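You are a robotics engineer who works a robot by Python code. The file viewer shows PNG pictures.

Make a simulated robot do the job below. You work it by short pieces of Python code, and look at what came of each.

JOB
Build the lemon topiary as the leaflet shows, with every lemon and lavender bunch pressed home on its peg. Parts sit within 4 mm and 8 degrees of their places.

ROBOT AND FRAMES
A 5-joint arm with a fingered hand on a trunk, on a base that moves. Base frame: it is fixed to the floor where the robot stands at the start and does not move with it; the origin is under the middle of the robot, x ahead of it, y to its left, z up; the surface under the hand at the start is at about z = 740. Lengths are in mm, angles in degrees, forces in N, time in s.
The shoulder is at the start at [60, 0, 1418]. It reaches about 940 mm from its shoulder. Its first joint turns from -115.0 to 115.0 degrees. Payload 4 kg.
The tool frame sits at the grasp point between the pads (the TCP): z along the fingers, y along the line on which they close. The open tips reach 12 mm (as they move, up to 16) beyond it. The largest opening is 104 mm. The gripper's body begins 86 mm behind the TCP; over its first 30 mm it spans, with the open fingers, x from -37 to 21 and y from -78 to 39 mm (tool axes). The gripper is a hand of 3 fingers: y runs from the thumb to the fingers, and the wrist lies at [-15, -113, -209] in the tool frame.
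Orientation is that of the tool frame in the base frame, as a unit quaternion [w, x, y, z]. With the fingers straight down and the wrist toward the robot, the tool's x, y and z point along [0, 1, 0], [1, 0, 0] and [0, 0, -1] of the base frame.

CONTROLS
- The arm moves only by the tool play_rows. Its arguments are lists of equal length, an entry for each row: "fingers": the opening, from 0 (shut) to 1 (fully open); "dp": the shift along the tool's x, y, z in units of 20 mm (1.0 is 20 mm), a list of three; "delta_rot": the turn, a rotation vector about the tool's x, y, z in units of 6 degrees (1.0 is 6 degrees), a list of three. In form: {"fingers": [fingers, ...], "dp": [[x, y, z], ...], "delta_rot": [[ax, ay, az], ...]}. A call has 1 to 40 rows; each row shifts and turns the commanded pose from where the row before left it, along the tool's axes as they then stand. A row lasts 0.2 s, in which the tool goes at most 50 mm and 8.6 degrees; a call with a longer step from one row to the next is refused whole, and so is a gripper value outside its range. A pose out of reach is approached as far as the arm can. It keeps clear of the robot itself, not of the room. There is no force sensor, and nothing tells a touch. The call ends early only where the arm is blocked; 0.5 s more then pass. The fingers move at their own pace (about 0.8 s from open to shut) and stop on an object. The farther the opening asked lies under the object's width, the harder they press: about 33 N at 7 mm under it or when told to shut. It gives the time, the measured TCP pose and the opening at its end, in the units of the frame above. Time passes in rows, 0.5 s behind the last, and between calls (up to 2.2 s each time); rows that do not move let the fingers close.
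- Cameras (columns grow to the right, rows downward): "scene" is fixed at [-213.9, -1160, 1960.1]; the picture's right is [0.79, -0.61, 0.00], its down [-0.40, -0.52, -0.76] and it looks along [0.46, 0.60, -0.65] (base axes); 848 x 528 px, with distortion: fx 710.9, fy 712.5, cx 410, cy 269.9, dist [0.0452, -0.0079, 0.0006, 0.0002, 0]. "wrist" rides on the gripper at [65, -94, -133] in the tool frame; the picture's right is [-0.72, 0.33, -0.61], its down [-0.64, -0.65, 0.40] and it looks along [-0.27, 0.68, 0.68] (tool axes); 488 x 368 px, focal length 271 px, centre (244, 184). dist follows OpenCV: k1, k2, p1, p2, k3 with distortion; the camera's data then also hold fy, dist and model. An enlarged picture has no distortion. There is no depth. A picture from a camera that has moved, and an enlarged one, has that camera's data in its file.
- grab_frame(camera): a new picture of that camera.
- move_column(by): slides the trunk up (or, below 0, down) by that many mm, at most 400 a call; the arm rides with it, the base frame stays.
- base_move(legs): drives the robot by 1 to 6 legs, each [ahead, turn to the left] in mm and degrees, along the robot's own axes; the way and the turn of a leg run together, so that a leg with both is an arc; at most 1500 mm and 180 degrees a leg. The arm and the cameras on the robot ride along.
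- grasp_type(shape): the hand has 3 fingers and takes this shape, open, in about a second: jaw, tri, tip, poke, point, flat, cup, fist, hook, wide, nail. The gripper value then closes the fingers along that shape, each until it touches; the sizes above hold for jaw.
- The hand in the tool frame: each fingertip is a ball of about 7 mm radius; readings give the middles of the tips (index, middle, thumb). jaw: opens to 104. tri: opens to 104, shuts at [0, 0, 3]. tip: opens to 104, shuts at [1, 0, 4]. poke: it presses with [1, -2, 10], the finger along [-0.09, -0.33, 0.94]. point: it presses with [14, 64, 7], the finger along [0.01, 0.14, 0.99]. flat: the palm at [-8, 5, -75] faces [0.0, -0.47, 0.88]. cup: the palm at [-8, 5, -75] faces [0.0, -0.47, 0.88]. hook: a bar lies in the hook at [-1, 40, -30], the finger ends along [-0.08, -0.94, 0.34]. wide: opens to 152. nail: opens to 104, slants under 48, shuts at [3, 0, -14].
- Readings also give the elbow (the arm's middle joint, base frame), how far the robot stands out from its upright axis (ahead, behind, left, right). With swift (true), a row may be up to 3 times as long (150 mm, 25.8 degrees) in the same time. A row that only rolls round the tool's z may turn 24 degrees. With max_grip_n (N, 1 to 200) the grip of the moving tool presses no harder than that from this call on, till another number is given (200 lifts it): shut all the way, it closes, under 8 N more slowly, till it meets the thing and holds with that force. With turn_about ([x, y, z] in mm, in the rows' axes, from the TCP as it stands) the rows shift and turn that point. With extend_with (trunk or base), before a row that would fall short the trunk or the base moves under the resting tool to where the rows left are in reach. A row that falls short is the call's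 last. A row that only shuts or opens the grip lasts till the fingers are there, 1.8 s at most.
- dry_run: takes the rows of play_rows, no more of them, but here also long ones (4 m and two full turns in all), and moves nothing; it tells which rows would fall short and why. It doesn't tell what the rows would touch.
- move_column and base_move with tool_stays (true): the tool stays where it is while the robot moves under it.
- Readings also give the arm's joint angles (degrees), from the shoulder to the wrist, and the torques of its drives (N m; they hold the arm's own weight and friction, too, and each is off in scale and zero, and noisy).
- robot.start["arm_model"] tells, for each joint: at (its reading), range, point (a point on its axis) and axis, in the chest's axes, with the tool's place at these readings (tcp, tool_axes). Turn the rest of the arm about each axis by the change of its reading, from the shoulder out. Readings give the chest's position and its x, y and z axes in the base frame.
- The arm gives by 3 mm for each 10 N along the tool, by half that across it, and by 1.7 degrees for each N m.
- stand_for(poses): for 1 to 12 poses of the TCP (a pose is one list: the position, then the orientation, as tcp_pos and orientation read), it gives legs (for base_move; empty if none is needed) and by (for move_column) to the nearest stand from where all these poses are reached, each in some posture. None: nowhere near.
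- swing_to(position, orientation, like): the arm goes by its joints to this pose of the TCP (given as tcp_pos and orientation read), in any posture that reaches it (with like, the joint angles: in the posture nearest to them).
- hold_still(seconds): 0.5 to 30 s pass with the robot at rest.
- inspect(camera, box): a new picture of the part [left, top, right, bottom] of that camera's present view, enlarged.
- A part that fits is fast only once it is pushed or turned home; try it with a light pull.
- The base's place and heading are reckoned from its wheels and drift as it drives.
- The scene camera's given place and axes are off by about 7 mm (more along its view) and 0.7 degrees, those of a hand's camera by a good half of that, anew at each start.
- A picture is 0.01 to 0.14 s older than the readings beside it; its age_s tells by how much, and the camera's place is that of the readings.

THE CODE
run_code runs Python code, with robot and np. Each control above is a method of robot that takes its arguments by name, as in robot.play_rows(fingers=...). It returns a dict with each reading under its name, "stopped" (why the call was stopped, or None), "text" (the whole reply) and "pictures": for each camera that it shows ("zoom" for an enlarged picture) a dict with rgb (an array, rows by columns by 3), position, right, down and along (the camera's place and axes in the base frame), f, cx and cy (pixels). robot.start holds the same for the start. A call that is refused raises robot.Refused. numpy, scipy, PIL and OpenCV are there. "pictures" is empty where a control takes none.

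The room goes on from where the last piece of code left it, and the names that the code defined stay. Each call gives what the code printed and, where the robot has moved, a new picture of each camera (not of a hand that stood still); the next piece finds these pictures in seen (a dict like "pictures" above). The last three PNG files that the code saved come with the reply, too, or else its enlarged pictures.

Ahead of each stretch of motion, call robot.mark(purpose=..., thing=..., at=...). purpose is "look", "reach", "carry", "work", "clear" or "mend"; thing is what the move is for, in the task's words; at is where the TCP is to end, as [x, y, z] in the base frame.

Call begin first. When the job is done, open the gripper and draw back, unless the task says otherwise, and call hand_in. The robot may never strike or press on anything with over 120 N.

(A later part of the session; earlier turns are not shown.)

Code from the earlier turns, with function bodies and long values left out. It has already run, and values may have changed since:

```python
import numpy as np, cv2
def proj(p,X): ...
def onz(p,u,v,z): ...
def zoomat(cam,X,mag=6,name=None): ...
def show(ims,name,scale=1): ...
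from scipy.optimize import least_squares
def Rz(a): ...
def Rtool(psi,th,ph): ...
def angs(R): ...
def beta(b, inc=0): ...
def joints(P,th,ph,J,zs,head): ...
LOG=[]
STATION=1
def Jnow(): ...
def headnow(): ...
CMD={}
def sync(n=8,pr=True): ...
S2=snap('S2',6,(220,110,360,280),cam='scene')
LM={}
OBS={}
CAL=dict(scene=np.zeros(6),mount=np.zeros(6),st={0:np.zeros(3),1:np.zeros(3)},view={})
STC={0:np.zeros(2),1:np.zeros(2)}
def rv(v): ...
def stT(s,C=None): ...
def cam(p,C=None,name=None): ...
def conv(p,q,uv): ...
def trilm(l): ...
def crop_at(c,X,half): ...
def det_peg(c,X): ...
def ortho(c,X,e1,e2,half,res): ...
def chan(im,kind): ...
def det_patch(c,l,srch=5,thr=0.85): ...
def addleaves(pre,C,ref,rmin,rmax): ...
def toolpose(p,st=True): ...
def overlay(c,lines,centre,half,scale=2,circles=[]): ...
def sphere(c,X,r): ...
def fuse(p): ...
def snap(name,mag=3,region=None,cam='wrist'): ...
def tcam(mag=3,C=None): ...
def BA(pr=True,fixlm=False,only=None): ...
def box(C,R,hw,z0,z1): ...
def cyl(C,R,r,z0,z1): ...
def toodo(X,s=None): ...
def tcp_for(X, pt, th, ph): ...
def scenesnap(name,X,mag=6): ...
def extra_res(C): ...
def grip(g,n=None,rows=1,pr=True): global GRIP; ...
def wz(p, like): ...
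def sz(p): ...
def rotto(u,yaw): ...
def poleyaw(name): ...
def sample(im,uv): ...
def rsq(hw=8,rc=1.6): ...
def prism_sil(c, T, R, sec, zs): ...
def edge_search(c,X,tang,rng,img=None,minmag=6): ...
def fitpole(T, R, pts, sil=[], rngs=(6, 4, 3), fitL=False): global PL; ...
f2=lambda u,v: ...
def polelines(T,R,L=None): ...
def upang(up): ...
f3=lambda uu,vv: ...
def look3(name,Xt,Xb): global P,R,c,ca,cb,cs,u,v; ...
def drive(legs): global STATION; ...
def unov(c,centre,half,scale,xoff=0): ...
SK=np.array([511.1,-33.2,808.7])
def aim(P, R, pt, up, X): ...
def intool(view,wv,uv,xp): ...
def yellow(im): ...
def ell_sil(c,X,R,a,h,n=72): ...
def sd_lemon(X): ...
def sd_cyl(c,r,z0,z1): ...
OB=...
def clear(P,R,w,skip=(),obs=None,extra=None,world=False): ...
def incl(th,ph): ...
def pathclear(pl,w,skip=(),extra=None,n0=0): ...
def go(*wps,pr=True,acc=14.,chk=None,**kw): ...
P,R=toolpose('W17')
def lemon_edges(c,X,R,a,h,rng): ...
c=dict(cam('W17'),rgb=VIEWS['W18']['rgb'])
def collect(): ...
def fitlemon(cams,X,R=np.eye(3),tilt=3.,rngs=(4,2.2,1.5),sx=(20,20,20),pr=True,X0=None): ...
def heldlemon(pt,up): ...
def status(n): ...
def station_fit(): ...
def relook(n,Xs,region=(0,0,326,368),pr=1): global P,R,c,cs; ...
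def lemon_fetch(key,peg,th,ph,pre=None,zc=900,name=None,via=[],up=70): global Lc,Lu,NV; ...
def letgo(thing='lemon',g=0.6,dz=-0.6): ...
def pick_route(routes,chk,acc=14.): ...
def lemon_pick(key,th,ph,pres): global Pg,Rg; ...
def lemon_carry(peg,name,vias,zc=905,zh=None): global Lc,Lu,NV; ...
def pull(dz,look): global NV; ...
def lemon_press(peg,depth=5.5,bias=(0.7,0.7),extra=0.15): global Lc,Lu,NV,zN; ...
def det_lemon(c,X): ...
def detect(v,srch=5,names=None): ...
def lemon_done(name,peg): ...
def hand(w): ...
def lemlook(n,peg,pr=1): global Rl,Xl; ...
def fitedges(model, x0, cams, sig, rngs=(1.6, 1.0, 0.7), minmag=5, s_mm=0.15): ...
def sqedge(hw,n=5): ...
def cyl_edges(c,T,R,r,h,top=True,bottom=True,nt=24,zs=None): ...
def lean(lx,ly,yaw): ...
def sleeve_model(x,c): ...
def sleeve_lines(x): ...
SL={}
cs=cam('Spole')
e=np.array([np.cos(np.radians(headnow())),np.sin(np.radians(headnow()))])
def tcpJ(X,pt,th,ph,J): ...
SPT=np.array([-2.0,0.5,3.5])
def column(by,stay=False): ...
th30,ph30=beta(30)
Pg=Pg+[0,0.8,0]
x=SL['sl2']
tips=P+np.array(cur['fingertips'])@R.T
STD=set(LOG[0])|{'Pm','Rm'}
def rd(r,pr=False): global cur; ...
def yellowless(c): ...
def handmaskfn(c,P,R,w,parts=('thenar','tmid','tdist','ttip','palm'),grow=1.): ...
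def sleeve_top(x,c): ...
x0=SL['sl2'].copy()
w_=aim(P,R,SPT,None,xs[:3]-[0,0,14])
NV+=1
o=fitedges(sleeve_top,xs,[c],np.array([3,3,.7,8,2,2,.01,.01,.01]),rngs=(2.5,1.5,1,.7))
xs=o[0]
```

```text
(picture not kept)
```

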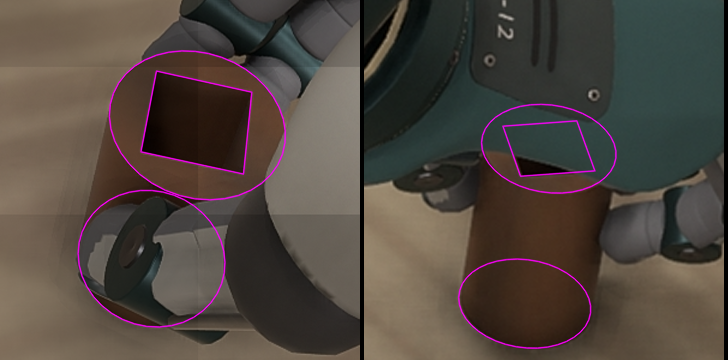

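```python
STD.add("joints allow a turn about the tool's z of")
del OB['sl2']
Rs_=R.T@lean(xs[4],xs[5],xs[3]);Ts_=R.T@(xs[:3]-P)
robot.mark(purpose='carry',thing='sleeve',at=(CMD['P']+[0,0,220]).tolist())
column(220)
def decomp(Rw):
    u=Rw[:,2];lx,ly=np.degrees(u[:2]);M=lean(lx,ly,0).T@Rw;return np.degrees(np.arctan2(M[1,0],M[0,0])),lx,ly
def sleeve_inhand(c,P,R,extra=[],sig=(3,3,3,8,3,3),model=None):
    global Rs_,Ts_
    c['mask']=handmaskfn(c,P,R,25)
    x0=np.r_[P+R@Ts_,decomp(R@Rs_),15.91,50.03,9.01]
    o=fitedges(model or sleeve_top,x0,[c]+extra,np.r_[sig,.01,.01,.01],rngs=(2.5,1.5,1,.7));x=o[0]
    Rs_=R.T@lean(x[4],x[5],x[3]);Ts_=R.T@(x[:3]-P);print('sleeve',x[:6],'sd',o[1][:6],o[2],'res %.3f'%o[3],'in tool',Ts_,Rs_[:,2])
    return x
NV+=1;snap('W%d'%NV,3,(163,163,325,285));P,R=toolpose('W%d'%NV);c=cam('W%d'%NV)
xs=sleeve_inhand(c,P,R)
ths,phs=upang(Rs_[:,2]);print(ths,phs)
for d in range(60,130,10):
    Pq,Rq_=tcpJ(np.array([511.1,-33.2,1063]),Ts_,ths,phs,Jnow()+d*e);print(d,angs(Rq_)[0].round(1),np.round(decomp(Rq_@Rs_)[0],1),joints(Pq,ths,phs,Jnow()+d*e,cur['chest position'][2],headnow()).round())
show([overlay(c,sleeve_lines(xs),xs[:3]-[0,0,20],150,1.)],'z1.png')
```

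```text
t 148.8 chest [56.2, -85.5, 1466.8] cmd [ 858.68 -214.48  999.77] [-8.54 43.76 43.79] None 27.2 []
sleeve [ 858.88 -217.77 1009.47  -29.91   -0.29   -1.57] sd [0.25 0.18 0.42 0.45 0.37 0.24] [57] res 0.022 in tool [ 3.88  1.35 -9.89] [ 0.48  0.01 -0.88]
43.844599249125295 41.60956474012688
60 16.9 -2.8 [-74.  65. 132. -63.  42. 352.]
70 18.2 -1.5 [-75.  65. 132. -63.  42. 350.]
80 19.6 -0.2 [-76.  65. 132. -63.  42. 349.]
90 20.9 1.2 [-78.  65. 133. -64.  42. 348.]
100 22.3 2.6 [-79.  65. 133. -64.  42. 347.]
110 23.6 3.9 [-80.  65. 133. -64.  42. 346.]
120 25.0 5.3 [-82.  65. 133. -64.  42. 346.]
at 149 s; pictures: scene, wrist, t.png, z1.png
```

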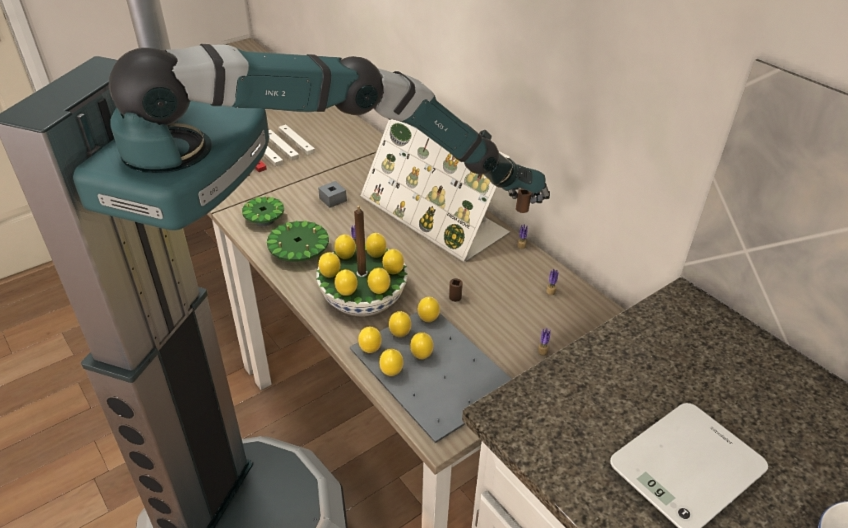

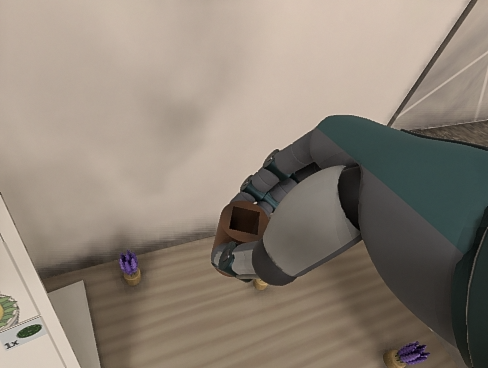

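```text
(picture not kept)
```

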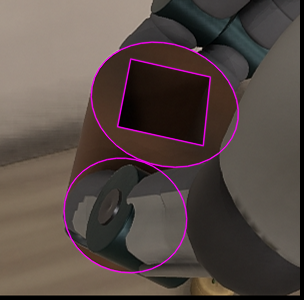

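```python
def drive(legs):
    global STATION
    s0=STATION;r=rd(robot.base_move(legs=legs))
    STATION=max(STC)+1;STC[STATION]=np.array(cur['chest position'][:2],float)
    Rs,ts=stT(s0);c3=np.r_[STC[STATION],0];CAL['st'][STATION]=np.r_[(Rs@c3+ts-c3)[:2],CAL['st'][s0][2]]
    sync(4,False);print('t',cur['t'],'chest',cur['chest position'],round(headnow(),2),'cmd',CMD['P'],angs(CMD['R']),cur['grip_width'])
robot.mark(purpose='carry',thing='sleeve',at=(CMD['P']+np.r_[67*e,0]).tolist())
drive([[67,0]])
PT=np.array([511.1,-33.2,1010.5])
Ph,Rh=tcp_for(PT+[0,0,-8+50],Ts_,ths,phs);Ph=Ph+[0.3,0.6,-0.5]
held=np.array([np.r_[Ts_-Rs_[:,2]*z,16.5] for z in(12,25,36)])
robot.mark(purpose='carry',thing='sleeve',at=Ph.tolist())
go(dict(P=Ph+[60,-38,42],th=ths,ph=phs,b=40),dict(P=Ph+[0,0,34],b=14,v=25),dict(P=Ph,v=10),chk=dict(w=26,extra=held,skip=['pole','polepeg'],min=5))
NV+=1;relook(NV,PT+[0,0,10],region=(0,0,488,368))
xs=sleeve_inhand(c,P,R);Rw=lean(xs[4],xs[5],xs[3]);print('bottom-pole',xs[:3]-50*Rw[:,2]-PT)
show([overlay(c,sleeve_lines(xs)+polelines(PT,Rz(-2)),xs[:3]-[0,0,40],190,1.2),overlay(cs,sleeve_lines(xs)+polelines(PT,Rz(-2)),PT+[0,0,10],114,2)],'z1.png')
```

```text
t 150.4 chest [92.3, -140.3, 1467.3] -56.66 cmd [ 896.02 -271.14  999.74] [-8.53 43.76 43.91] 27.3
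clear [(49.0, 'tray', 'wrist', 0), (77.0, 'wall', 'imid', 0), (143.4, 'on88', 'held', 55)] of 56
t 154.3 rows 18 P [ 508.96  -30.52 1039.97] err [-1.27 -0.46 -1.47] ang [17.82 43.69 41.41] aerr [-0.01 -0.16 -0.2 ] grip 26.7 tq [-0.61, -16.49, -0.89, -0.94, 0.05] 
W43 44 marks; view [-0.   -0.    0.14  0.01 -0.01 -0.  ] hand-cmd [-0.72 -0.92 -1.39]
sleeve [ 510.15  -33.76 1050.33   -2.2    -0.06   -1.35] sd [0.31 0.06 0.42 0.43 0.38 0.19] [59] res 0.014 in tool [ 3.33  1.42 -9.86] [ 0.46  0.02 -0.89]
bottom-pole [ -0.9    0.61 -10.16]
at 154 s; pictures: scene, wrist, t.png, z1.png
```

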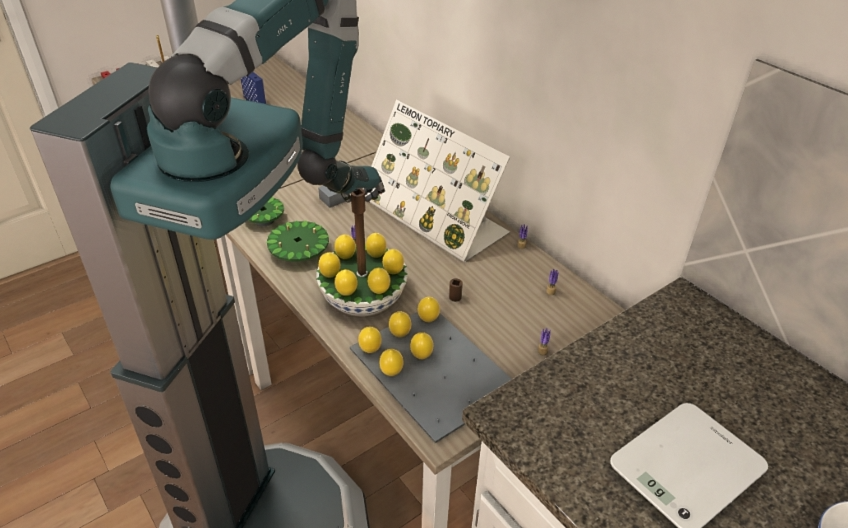

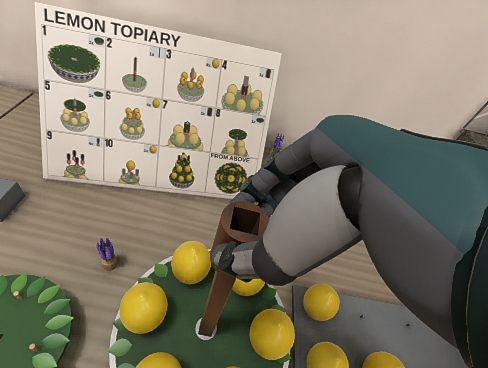

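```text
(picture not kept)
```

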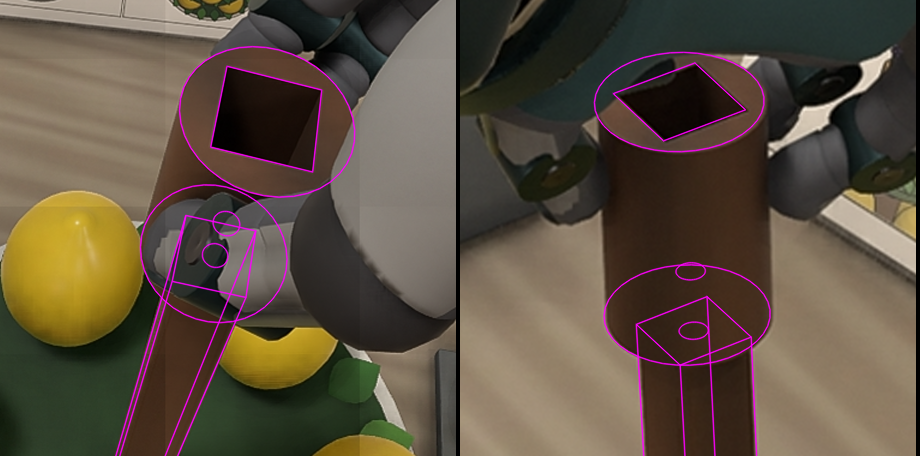

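```python
w_=aim(P,R,Ts_,Rs_[:,2],PT+[0,0,38.5]);print(w_['P']-CMD['P'])
robot.mark(purpose='work',thing='sleeve',at=(w_['P']-[0,0,26]).tolist())
go(dict(w_,v=4,b=.5),dict(d=(0,0,-8),v=3.5,b=2),dict(d=(0,0,-18),v=7),acc=6)
NV+=1;relook(NV,PT+[0,0,10]);xs=sleeve_inhand(c,P,R);Rw=lean(xs[4],xs[5],xs[3]);print('bottom-pole',xs[:3]-50*Rw[:,2]-PT)
show([overlay(c,sleeve_lines(xs)+polelines(PT,Rz(-2)),xs[:3]-[0,0,40],190,.8),overlay(cs,sleeve_lines(xs)+polelines(PT,Rz(-2)),PT+[0,0,-10],114,1.33)],'z1.png')
```

```text
[ 0.9   0.3  -1.37]
t 156.4 rows 8 P [ 509.07  -30.19 1012.6 ] err [-2.06 -0.43 -1.47] ang [18.   44.26 40.06] aerr [-0.06 -0.04  0.21] grip 26.7 tq [-0.95, -16.69, -1.11, -0.83, 0.04] 
W44 40 marks; view [-0.1  -0.02  0.82  0.04 -0.07 -0.01] hand-cmd [-1.23 -0.52 -0.1 ]
sleeve [ 510.51  -32.89 1024.26   -1.19    0.11   -0.32] sd [0.32 0.06 0.42 0.44 0.38 0.19] [59] res 0.014 in tool [ 3.31  1.44 -9.85] [ 0.46  0.02 -0.89]
bottom-pole [ -0.69   0.59 -36.24]
at 156 s; pictures: scene, wrist, t.png, z1.png
```

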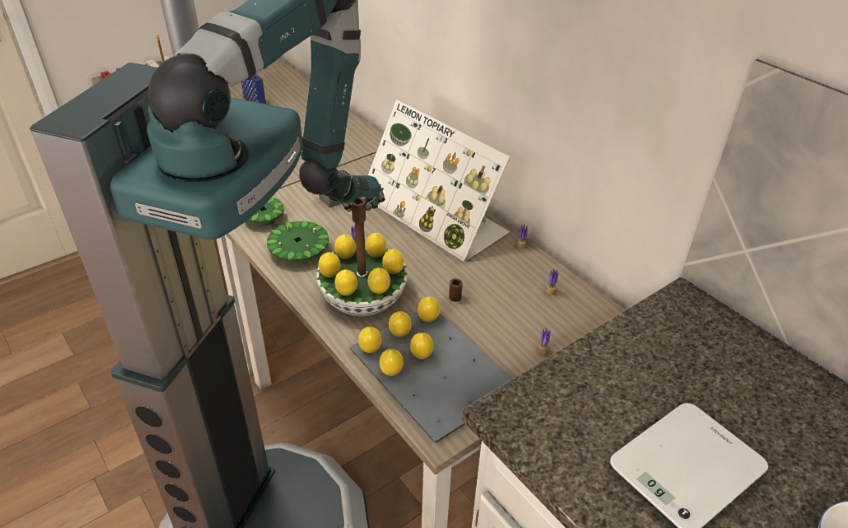

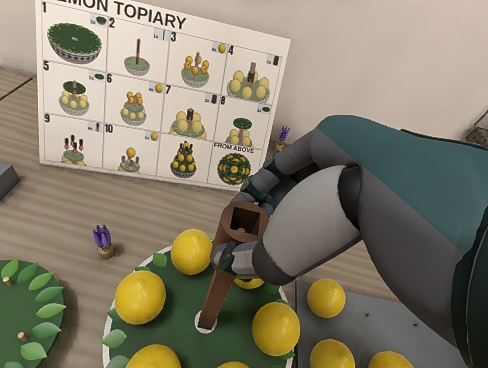

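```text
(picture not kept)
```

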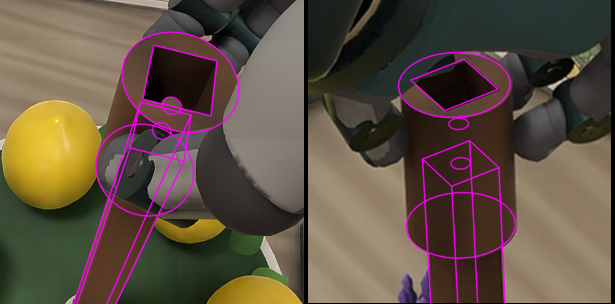

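```python
for h in(0,4,8):
    Pq=CMD['P']-[0,0,165.6-h];print(h,clear(Pq,CMD['R'],27,skip=['bowl'])[:3],clear(Pq,CMD['R'],37,skip=['bowl'])[:1])
robot.mark(purpose='work',thing='sleeve',at=(CMD['P']-[0,0,156]).tolist())
go(dict(d=(0,0,-156),v=18),acc=6,chk=dict(w=27,skip=['bowl'],min=2))
NV+=1;relook(NV,SK+[0,0,60]);xs=sleeve_inhand(c,P,R);Rw=lean(xs[4],xs[5],xs[3]);print('bottom-seat',xs[:3]-50*Rw[:,2]-SK)
tips=P+np.array(cur['fingertips'])@R.T
show([overlay(c,sleeve_lines(xs),xs[:3]-[0,0,0],260,.9),overlay(cs,sleeve_lines(xs),SK+[0,0,60],195,1.2)],'z1.png')
```

```text
0 [(3.2, 'pole', 'ttip'), (3.6, 'on328', 'mmid'), (17.3, 'on148', 'tdist')] [(1.7, 'on328', 'mmid')]
4 [(3.2, 'pole', 'ttip'), (5.9, 'on328', 'mmid'), (18.7, 'on148', 'tdist')] [(4.0, 'on328', 'mmid')]
8 [(3.2, 'pole', 'ttip'), (8.2, 'on328', 'mmid'), (20.4, 'on148', 'tdist')] [(6.2, 'on328', 'mmid')]
clear [(3.2, 'pole', 'ttip', 1), (9.2, 'on328', 'mmid', 18), (9.7, 'polepeg', 'ttip', 0)] of 19
t 159.0 rows 11 P [510.34 -29.63 856.6 ] err [-0.79  0.14 -1.47] ang [18.17 44.23 40.15] aerr [ 0.1  -0.07  0.3 ] grip 26.6 tq [-1.08, -17.16, -0.79, -0.87, 0.08] 
W45 16 marks; view [-0.44 -0.31  0.08 -0.02 -0.03 -0.06] hand-cmd [ 0.42 -0.07 -1.37]
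sleeve [510.46 -32.3  868.33  -0.99   0.45   0.7 ] sd [0.57 0.07 0.78 0.61 0.69 0.22] [41] res 0.024 in tool [  3.95  -0.01 -11.06] [ 0.47  0.02 -0.88]
bottom-seat [-1.03  0.28  9.63]
at 159 s; pictures: scene, wrist, t.png, z1.png
```

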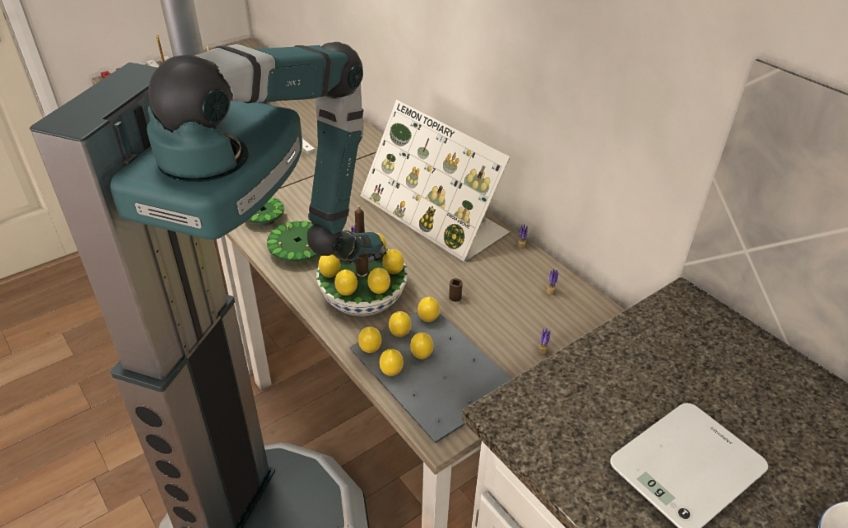

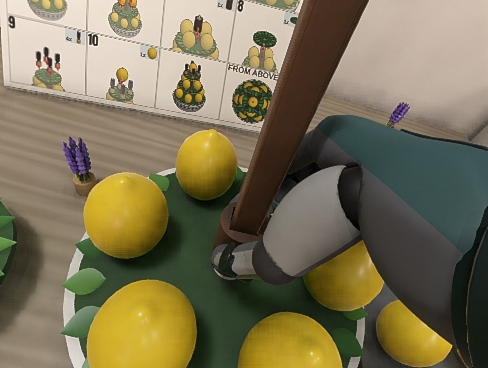

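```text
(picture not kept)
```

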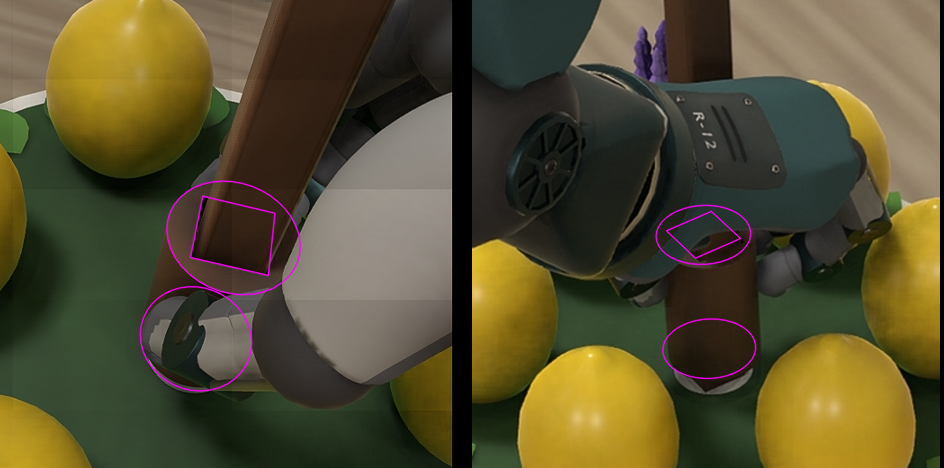

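```python
robot.mark(purpose='work',thing='sleeve',at=(CMD['P']-[0,0,10.5]).tolist())
go(dict(d=(0,0,-10.5),v=5),acc=6)
letgo('sleeve',g=0.37,dz=0)
OB['sleeveA']=sd_cyl(SK,16,808,859)
robot.mark(purpose='clear',thing='sleeve',at=[505,5,1045])
go(dict(d=(0,-2,200),b=20,v=36),dict(d=(-12,60,0)),chk=dict(w=38,skip=['bowl','sleeveA'],min=0))
def plate_model(x,c):
    R=lean(x[4],x[5],x[3]);cl=R.T@(c['position']-x[:3]);a0=np.arctan2(cl[1],cl[0]);p,t=sqedge(x[8],7)
    a=a0+np.linspace(-1.2,1.2,25);rim=np.c_[x[6]*np.cos(a),x[6]*np.sin(a),0*a-x[7]];tg=np.c_[-np.sin(a),np.cos(a),0*a]
    a=a0+np.linspace(1.7,2*np.pi-1.7,25);rim2=np.c_[x[6]*np.cos(a),x[6]*np.sin(a),0*a];tg2=np.c_[-np.sin(a),np.cos(a),0*a]
    return x[:3]+np.vstack([p,rim,rim2])@R.T,np.vstack([t,tg,tg2])@R.T
def plate_lines(x): R=lean(x[4],x[5],x[3]);return cyl(x[:3],R,x[6],0,-x[7])+[box(x[:3],R,x[8],0,0)[0]]
pp=np.array([LM[l]['X'] for l in['p0','p90','p180','p270']]);C1=pp.mean(0);d=pp-C1;y1=np.degrees(np.angle(np.exp(4j*np.arctan2(d[:,1],d[:,0])).mean())/4);print(pp,np.linalg.norm(d,axis=1),y1)
o=fitedges(plate_model,np.r_[C1-[0,0,7],y1,0,0,82,8,9],[cam(v) for v in['S2','W4','W29','W26']],np.array([2,2,2,3,.01,.01,2,3,.5]),rngs=(2.5,1.5,.8));PL1=o[0];print(*o)
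cS2=cam('S2');C2=onz(cS2,*conv(robot.start['pictures']['scene'],S2,(263,210)),PL1[2]);print(C2)
NV+=1;relook(NV,SK+[0,0,60],region=(0,122,326,368))
show([overlay(cS2,plate_lines(PL1),PL1[:3],230,.9),overlay(cS2,[],C2,150,1.4),overlay(cs,sleeve_lines(np.r_[SK+[0,0,50],-2,0,0,16,50,9]),SK+[0,0,40],140,1.5)],'z1.png')
```

```text
t 160.0 rows 3 P [510.29 -30.89 847.91] err [-0.84 -1.13  0.34] ang [18.09 44.06 40.05] aerr [ 0.02 -0.24  0.2 ] grip 26.6 tq [-1.86, -13.67, -0.25, -0.06, -0.04] 
clear [(5.4, 'on328', 'mmid', 0), (8.7, 'pole', 'ttip', 16), (15.2, 'polepeg', 'ttip', 16)] of 29
t 163.4 rows 10 P [ 499.68   27.42 1045.91] err [ 0.55 -0.81 -1.66] ang [25.73 44.34 39.33] aerr [-0.21  0.04 -0.52] grip 37.5 tq [-1.37, -16.85, -1.52, -0.9, 0.1] 
[[520.41 212.25 784.27]
 [468.82 264.91 784.04]
 [416.15 213.16 784.57]
 [467.75 160.58 784.47]] [52.13 52.19 52.14 52.15] -0.5455584833761666
[468.3  212.59 777.62  -0.49   0.    -0.    81.95   8.1    8.84] [0.03 0.03 0.05 0.26 0.01 0.01 0.03 0.09 0.02] [70, 45, 56, 55] 0.05166167798404396
[456.99 386.72 777.62]
W46 22 marks; view [-0.29 -0.27  0.56 -0.01 -0.01  0.02] hand-cmd [ 0.5  -1.13 -0.99]
at 163 s; pictures: scene, wrist, t.png, z1.png
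```

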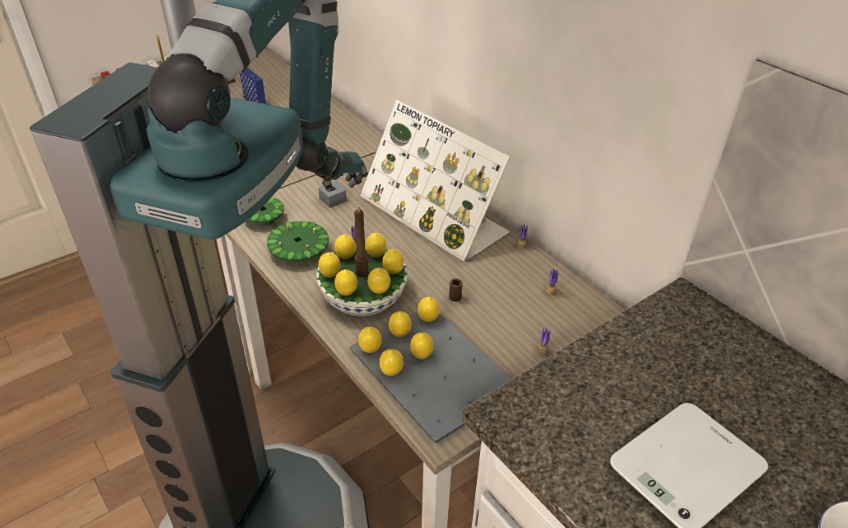

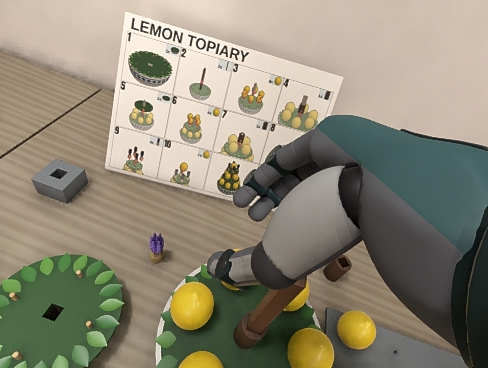

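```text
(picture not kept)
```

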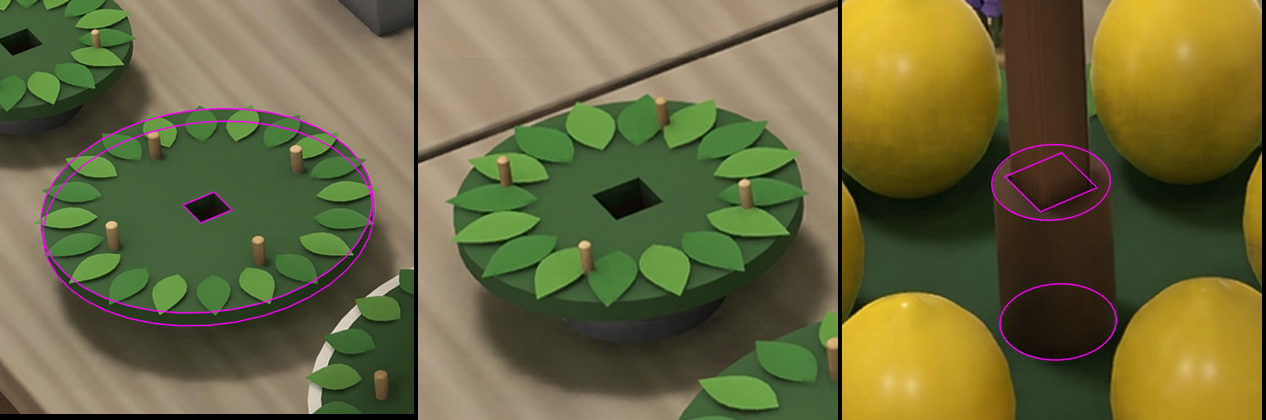

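```python
def pegpose(b,tm,tt):
    d=np.array(tm,float)-tt;d/=np.linalg.norm(d);u=np.array([np.sin(np.radians(b)),0,-np.cos(np.radians(b))]);u-=d*(u@d);u/=np.linalg.norm(u)
    th,ph=upang(u);v=Rtool(0,th,ph)@d;return th,ph,np.degrees(np.arctan2(v[1],v[0])),u
tm=np.array([-11,60,3.]);tt=np.array([0,-61,2.])
for b in(24,26,28):
    th,ph,off,u=pegpose(b,tm,tt);mid=(tm+tt)/2;out=[]
    for d in range(-140,-60,2):
        Pq,Rq_=tcpJ(PL1[:3]+[0,0,9.5],mid,th,ph,Jnow()+d*e)
        if angs(Rq_)[0]+off>-0.55: out.append(d);break
    for d in range(40,160,2):
        Pq2,Rq2=tcpJ(SK+[0,0,78+9.5],mid,th,ph,Jnow()+d*e)
        if angs(Rq2)[0]+off>-2: out.append(d);break
    ch=np.array(cur['chest position'][:2])+d*e
    print(b,round(th,1),round(ph,1),round(off,1),out,'leg',np.linalg.norm(ch-[332,-500]).round(),clear(Pq2,Rq2,108,skip=['bowl'])[:3])
robot.mark(purpose='reach',thing='big plate',at=CMD['P'].tolist())
r=rd(robot.grasp_type(shape='wide'));GRIP=1.0;print(cur['grip_width'],cur['fingertips'],cur['tcp_pos']);sync(4)
```

```text
24 44.7 34.6 -31.5 [-140, 82] leg 349.0 [(3.1, 'pole', 'palm'), (9.6, 'polepeg', 'palm'), (29.5, 'on28', 'itip')]
26 43.6 36.9 -33.2 [-124, 96] leg 335.0 [(6.2, 'pole', 'palm'), (12.9, 'polepeg', 'palm'), (29.5, 'on208', 'ttip')]
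28 42.5 39.2 -34.7 [-110, 106] leg 325.0 [(8.9, 'pole', 'palm'), (16.2, 'polepeg', 'palm'), (29.7, 'on208', 'ttip')]
146.4 [[5.8, 79.4, -12.2], [-10.9, 77.9, -10.2], [-1.4, -82.4, -12.3]] [499.9, 27.4, 1046.2]
sync [ 499.83   27.78 1047.07] [25.94 44.29 39.85] old [ 499.13   28.23 1047.57] [25.94 44.3  39.85] psi model 25.859871175394616 res 0.8754442169333743
at 164 s; pictures: scene, wrist
```

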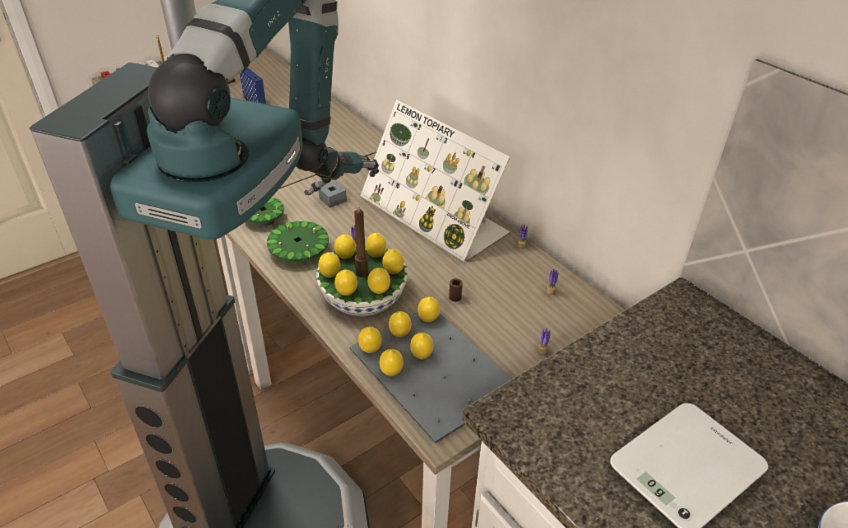

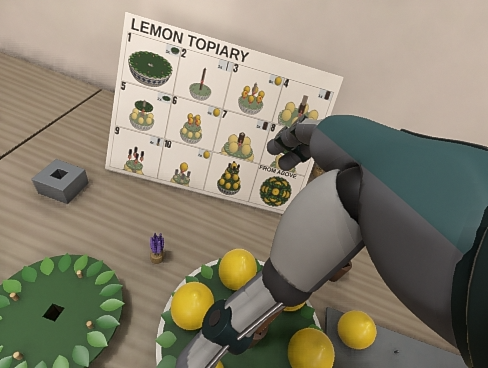

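```python
OB['plate1']=sd_cyl(PL1[:3],82,738,779);OB['plate2']=sd_cyl(C2,58,738,792)
robot.mark(purpose='reach',thing='big plate',at=(CMD['P']+np.r_[-124*e,0]).tolist())
drive([[-124,0]])
thb,phb,off,ub=pegpose(26,tm,tt);mid=(tm+tt)/2+[1.3,1.2,0]
Pg,Rg=tcp_for(PL1[:3]+[0,0,9.5],mid,thb,phb);print(Pg,angs(Rg)[0]+off)
robot.mark(purpose='reach',thing='big plate',at=Pg.tolist())
go(dict(P=Pg+[0,0,90],th=thb,ph=phb,b=45,g=0.81),dict(P=Pg+[0,0,16],v=20),chk=dict(w=124,min=5));print(cur['fingertips'])
NV+=1;relook(NV,PL1[:3],region=(0,0,488,368))
tips=P+np.array(cur['fingertips'])@R.T;print(tips-PL1[:3])
def pegl(X,r=2.8,h=14): return cyl(X,np.eye(3),r,0,h)
PP=[PL1[:3]+Rz(PL1[3]+a)@[52.15,0,0] for a in(0,90,180,270)]
L=lambda c:plate_lines(PL1)+sum([pegl(X) for X in PP],[])+[sphere(c,t,7) for t in tips]
show([overlay(c,L(c),PL1[:3]+[0,0,15],340,.8),overlay(cs,L(cs),PL1[:3]+[0,0,15],240,1.13)],'z1.png')
```

```text
t 165.9 chest [25.7, -38.7, 1467.0] -56.51 cmd [ 432.14  130.48 1046.59] [26.12 44.28 39.62] 151.5
[467.39 216.18 791.16] -0.17530545772650896
clear [(20.4, 'plate1', 'ttip', 29), (49.0, 'tray', 'wrist', 0), (58.4, 'table', 'ttip', 29)] of 30
t 168.4 rows 11 P [465.56 216.41 806.44] err [-1.83  0.23 -0.72] ang [33.18 44.02 37.25] aerr [0.19 0.39 0.35] grip 123.5 tq [-0.73, -18.6, -2.78, -0.89, 0.02] 
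[[6.6, 68.1, -3.4], [-11.0, 69.2, -2.3], [0.0, -69.2, -3.8]]
W47 21 marks; view [-0.    0.   -0.04 -0.05 -0.03 -0.  ] hand-cmd [-1.39  0.54 -0.04]
[[ 65.11  12.38  38.17]
 [ 67.66  -2.84  29.56]
 [-71.19  -3.61  30.15]]
at 168 s; pictures: scene, wrist, t.png, z1.png
```

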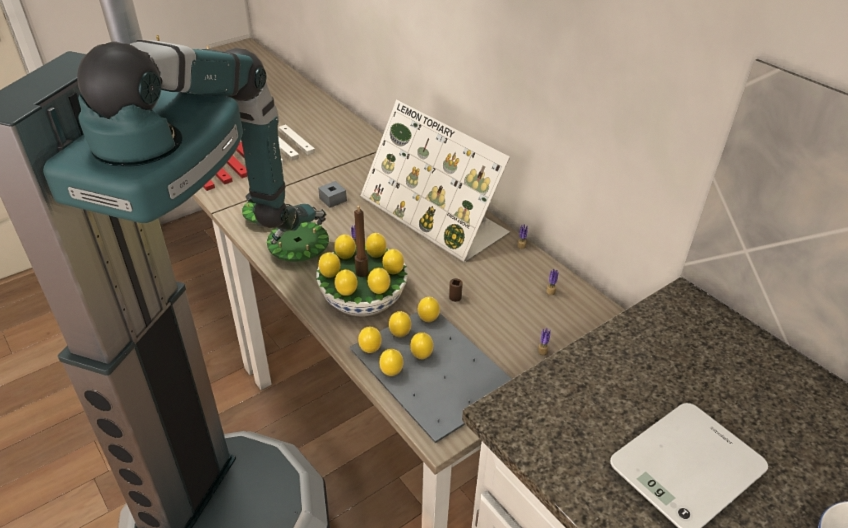

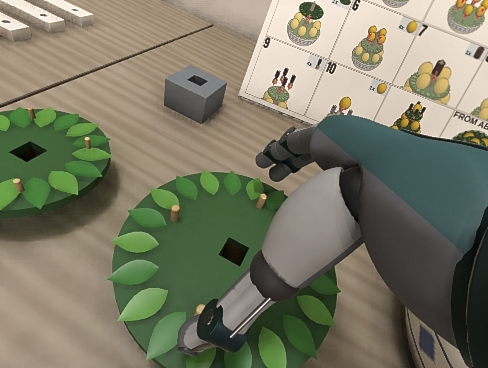

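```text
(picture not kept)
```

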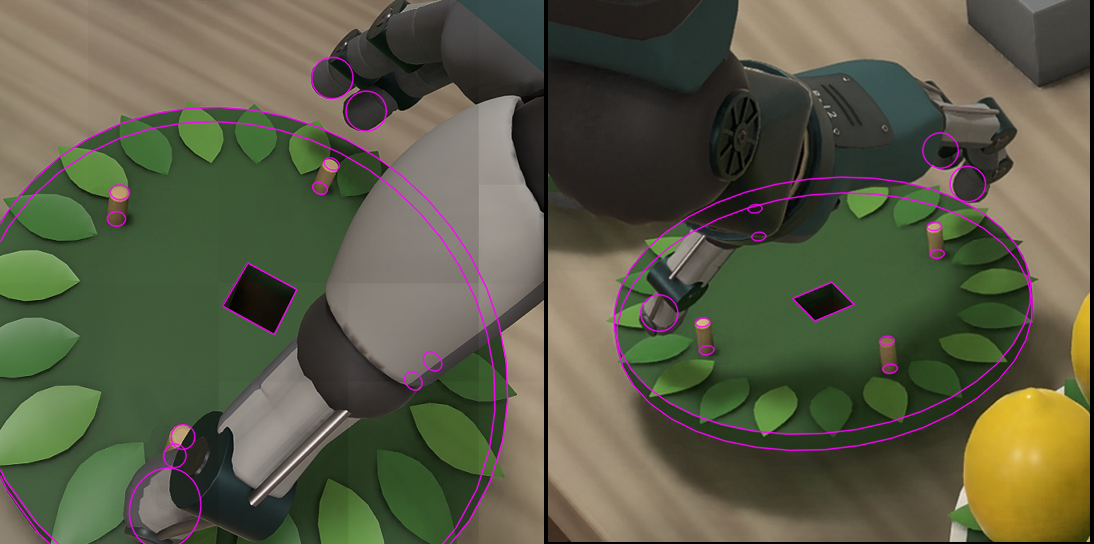

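```python
tm=np.array([-11,60,2.]);tt=np.array([0,-61,1.3]);thb,phb,off,ub=pegpose(26,tm,tt);mid=(tm+tt)/2+[0.7,0.8,0]
w_=aim(P,R,mid,ub,PL1[:3]+[0,0,10.5]);print(w_['P']-CMD['P'])
robot.mark(purpose='reach',thing='big plate',at=w_['P'].tolist())
go(dict(w_,v=8,g=0.76),acc=8);print(cur['fingertips'])
NV+=1;relook(NV,PL1[:3],region=(0,0,488,368))
tips=P+np.array(cur['fingertips'])@R.T;print(tips-PL1[:3],P+R@tm-PP[0],P+R@tt-PP[2])
zz=[wz(zoomat('wrist',toodo(PP[i]+[0,0,12]),6),'W%d'%NV) for i in(0,2)]
show([overlay(zz[0],L(zz[0]),PP[0]+[0,0,12],130,1.3),overlay(zz[1],L(zz[1]),PP[2]+[0,0,12],170,1.),overlay(cs,L(cs),PP[0]+[0,0,12],56,3),overlay(cs,L(cs),PP[2]+[0,0,12],56,3)],'z1.png')
```

```text
[  1.48   0.52 -15.45]
t 169.5 rows 3 P [466.01 216.73 791.26] err [-2.86  0.03 -0.45] ang [33.23 43.37 37.05] aerr [ 0.16 -0.04  0.34] grip 119.7 tq [-0.38, -18.91, -3.43, -1.02, 0.03] 
[[6.0, 61.4, -0.6], [-10.6, 64.3, -0.3], [-0.6, -58.8, 0.3]]
W48 20 marks; view [-2.06 -0.12 -0.11 -0.06 -0.21  0.06] hand-cmd [-3.72 -0.05  0.31]
[[ 55.38  12.75  20.86]
 [ 59.82  -1.75  13.49]
 [-63.66  -2.02  10.72]] [ 3.46 -0.98 11.02] [-13.74  -1.66   9.97]
at 169 s; pictures: scene, wrist, t.png, z1.png
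```

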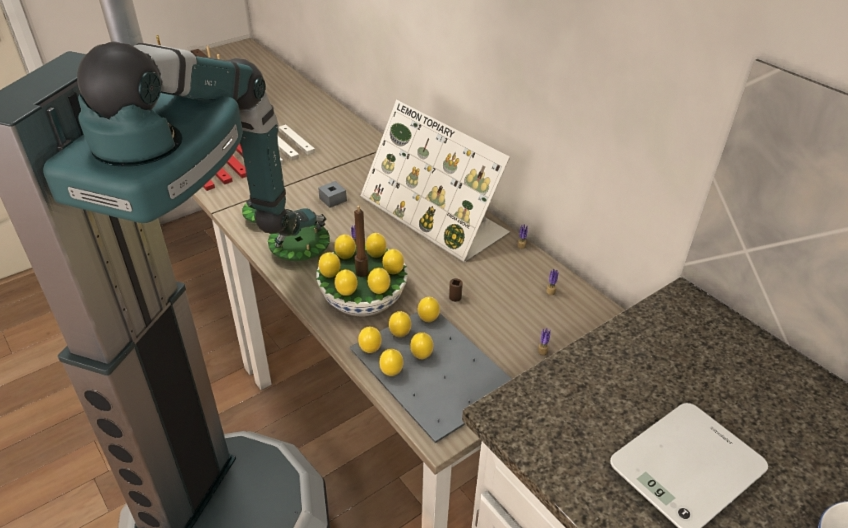

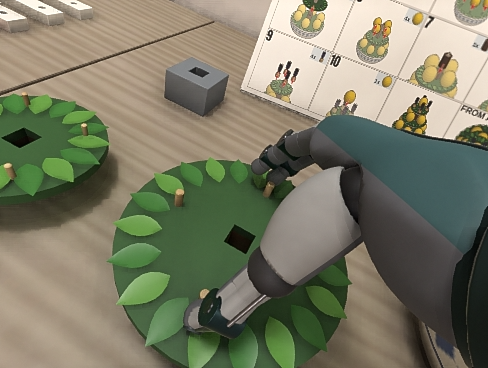

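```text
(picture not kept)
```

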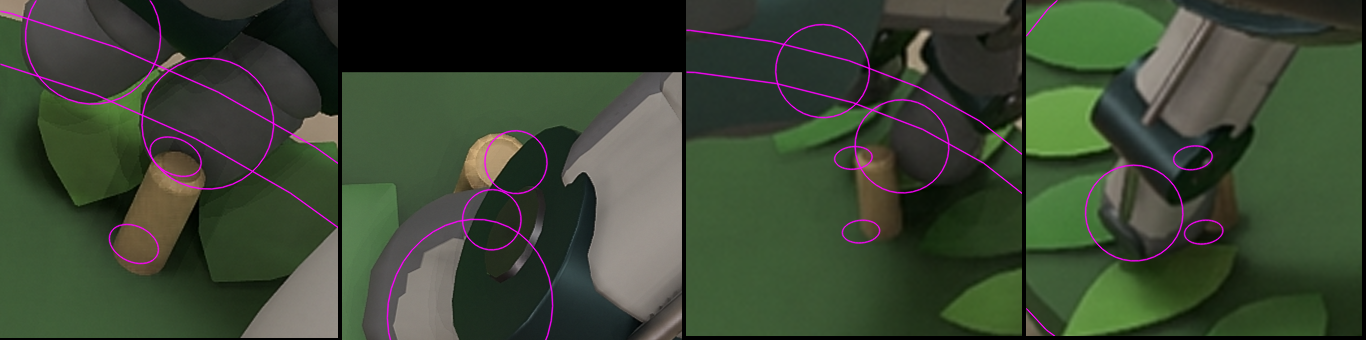

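```python
PLM={l:LM[l] for l in LM if l.startswith('Pl') or l in('p0','p90','p180','p270')}
PLM0={l:L_['X'].copy() for l,L_ in PLM.items()};PL1_0=PL1.copy()
for l in PLM: LM[l]['gone']=True;OBS.pop(('W%d'%NV,l),None)
r=rd(robot.hold_still(seconds=0.5));print(cur['grip_width'],cur['fingertips'],cur['joint torques'])
station_fit();P,R=toolpose('W%d'%NV);c=cam('W%d'%NV);cs=cam('S%d'%NV);print(CAL['view']['W%d'%NV],toodo(P)-CMD['P'],sum(k[0]=='W%d'%NV for k in OBS))
def fitplate(cams,x0,PLM,PLM0,X0,srch=6,sig=(10,10,10,10,5,5),pr=True):
    # pose of a plate from its leaves and pegs; X0: its pose when the marks were measured
    x=np.array(x0[:6],float);xp=x.copy();R0_=lean(0,0,X0[3])
    loc={l:R0_.T@(PLM0[l]-X0[:3]) for l in PLM}
    for it in range(2):
        Rw=lean(x[4],x[5],x[3]);O=[]
        for c in cams:
            for l,L_ in PLM.items():
                X=x[:3]+Rw@loc[l]
                if L_['type']=='peg': o=det_peg(c,X);s=.7
                else:
                    o=None;s=1.;M=Rw@R0_.T;res=L_['res'];h=L_['half'];k=int(srch/res)
                    if '_T' not in L_: L_['_T']=chan(ortho(cam(L_['ref']),PLM0[l],L_['e1'],L_['e2'],h,res),'leaf')
                    I=ortho(c,X,M@L_['e1'],M@L_['e2'],h+k,res)
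                    if I is not None:
                        cc=cv2.matchTemplate(chan(I,'leaf'),L_['_T'],cv2.TM_CCOEFF_NORMED);j,i=np.unravel_index(cc.argmax(),cc.shape)
                        if cc[j,i]>.85 and min(i,j)>0 and max(i,j)<2*k:
                            di=(cc[j,i-1]-cc[j,i+1])/(2*(cc[j,i-1]+cc[j,i+1]-2*cc[j,i]));dj=(cc[j-1,i]-cc[j+1,i])/(2*(cc[j-1,i]+cc[j+1,i]-2*cc[j,i]))
                            o=proj(c,X+(i+di-k)*res*M@L_['e1']+(j+dj-k)*res*M@L_['e2'])
                if o is not None: O.append((c,loc[l],np.array(o[:2]),s))
        f=lambda x:np.concatenate([(proj(c,x[:3]+lean(x[4],x[5],x[3])@p)-uv)/s for c,p,uv,s in O]+[(x-xp)/np.array(sig)])
        s_=least_squares(f,x,loss='soft_l1');x=s_.x;srch=3
    if pr: print('plate',x,'sd',np.sqrt(np.diag(np.linalg.inv(s_.jac.T@s_.jac))),[sum(o[0] is c for o in O) for c in cams],'res %.2f'%np.median(np.abs(s_.fun)))
    return np.r_[x,x0[6:]]
PL1=fitplate([c,cs],PL1,PLM,PLM0,PL1_0);print(PL1_0)
Rw=lean(PL1[4],PL1[5],PL1[3]);PP=[PL1[:3]+Rw@Rz(a)@[52.15,0,0] for a in(0,90,180,270)]
tips=P+np.array(cur['fingertips'])@R.T;print((tips-PL1[:3])@Rw)
zz=[wz(zoomat('wrist',toodo(PP[i]+[0,0,12]),5),'W%d'%NV) for i in(0,2)]
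L=lambda c:sum([pegl(X) for X in PP],[])+[sphere(c,t,7) for t in tips]
show([overlay(zz[0],L(zz[0]),PP[0]+[0,0,12],130,1.3),overlay(zz[1],L(zz[1]),PP[2]+[0,0,12],170,1.),overlay(cs,L(cs),PP[0]+[0,0,12],56,3),overlay(cs,L(cs),PP[2]+[0,0,12],56,3)],'z1.png')
```

```text
115.5 [[5.9, 59.2, 1.0], [-11.5, 63.4, 1.1], [1.0, -58.1, 1.5]] [-0.8, -19.36, 0.91, -3.85, 0.09, -1.03, 0.1]
[ 0.03 -0.03  0.41 -0.05 -0.05  0.  ] [-2.01 -0.03  0.56] 11
plate [471.09 212.31 778.1   -1.39  -0.04  -0.54] sd [0.18 0.12 0.27 0.11 0.23 0.19] [10, 8] res 0.32
[468.3  212.59 777.62  -0.49   0.    -0.    81.95   8.1    8.84]
[[ 53.99  14.89  18.71]
 [ 60.1   -0.25  11.37]
 [-62.03  -0.97  10.34]]
at 170 s; pictures: scene, wrist, z1.png
```

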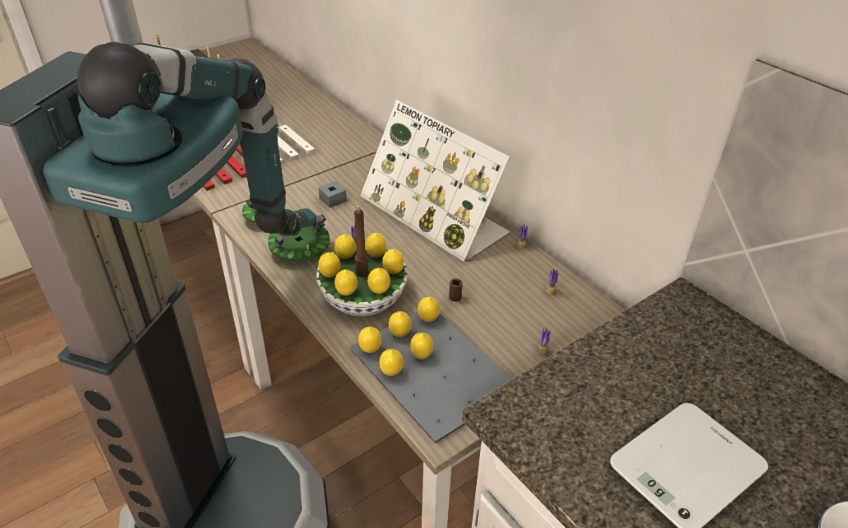

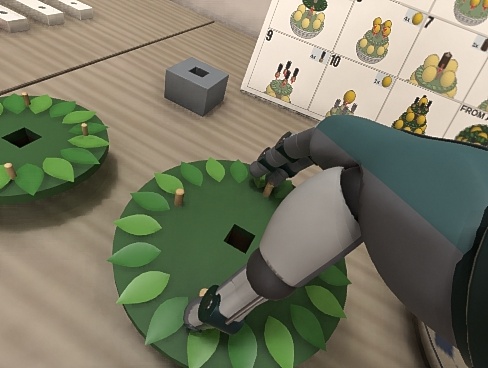

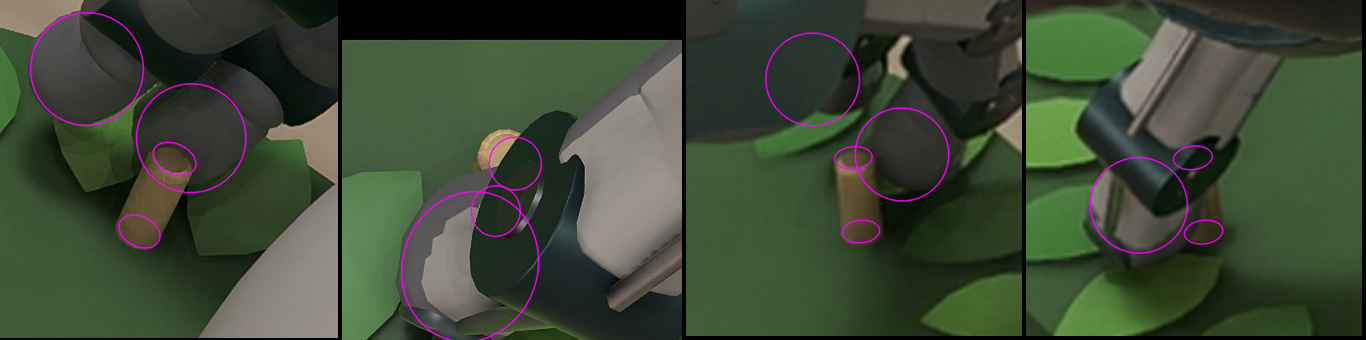

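```python
robot.mark(purpose='reach',thing='big plate',at=(CMD['P']+[0,0.5,-1.9]).tolist())
grip(0.80)
go(dict(d=(0.3,0.6,-1.9),th=CMD['th']+0.5,v=3),acc=6)
grip(0.715,12,rows=3)
NV+=1;relook(NV,PL1[:3],region=(0,0,488,368))
PL1=fitplate([c,cs],PL1,PLM,PLM0,PL1_0);Rw=lean(PL1[4],PL1[5],PL1[3]);PP=[PL1[:3]+Rw@Rz(a)@[52.15,0,0] for a in(0,90,180,270)]
tips=P+np.array(cur['fingertips'])@R.T;print((tips-PL1[:3])@Rw)
zz=wz(zoomat('wrist',toodo(PP[0]+[0,0,12]),5),'W%d'%NV)
show([overlay(zz,L(zz),PP[0]+[0,0,12],130,1.3),overlay(cs,L(cs),PP[0]+[0,0,12],56,3),overlay(cs,L(cs),PP[2]+[0,0,12],56,3)],'z1.png')
```

```text
t 171.1 grip 121.1 [[6.3, 65.5, -0.5], [-11.7, 67.1, -1.4], [0.4, -66.7, -2.5]] None
t 171.8 rows 2 P [466.87 216.89 789.47] err [-2.3  -0.41 -0.35] ang [33.04 43.82 36.73] aerr [-0.06 -0.09  0.02] grip 121.9 tq [-0.98, -18.01, -3.5, -0.85, 0.06] 
t 173.5 grip 97.7 [[5.8, 51.6, 4.6], [-10.5, 61.0, 2.5], [-0.2, -58.4, 1.5]] None
W49 11 marks; view [-0.3   0.07  0.1  -0.07 -0.02  0.03] hand-cmd [-0.4  -0.86  1.42]
plate [471.18 212.99 777.94  -1.94   0.16  -0.74] sd [0.18 0.11 0.25 0.1  0.22 0.19] [10, 9] res 0.46
[[ 47.92  15.26  14.15]
 [ 59.23   0.75   9.68]
 [-60.54  -3.52   8.83]]
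at 174 s; pictures: scene, wrist, t.png, z1.png
```

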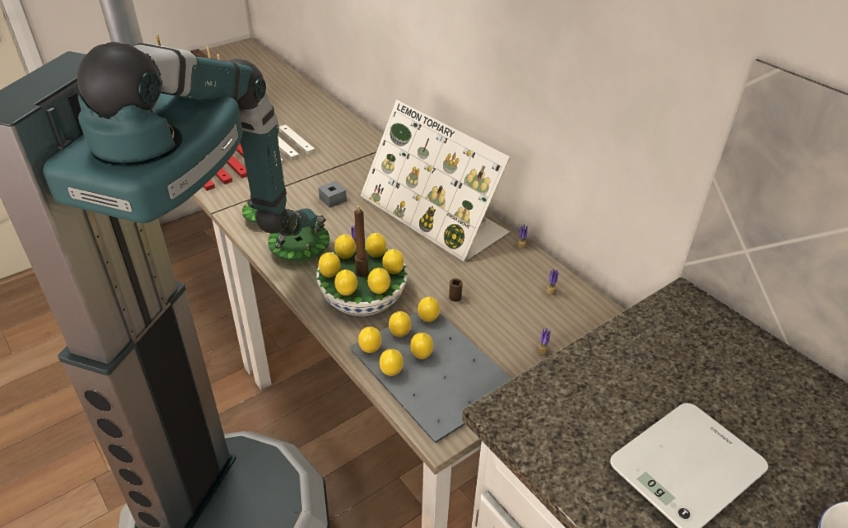

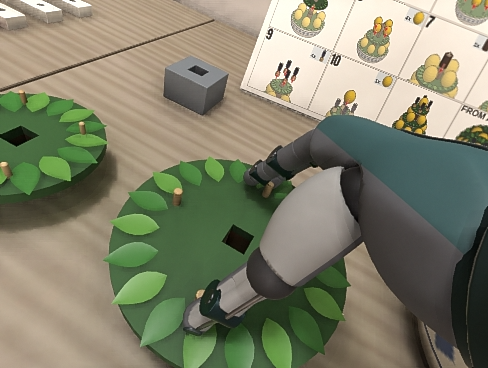

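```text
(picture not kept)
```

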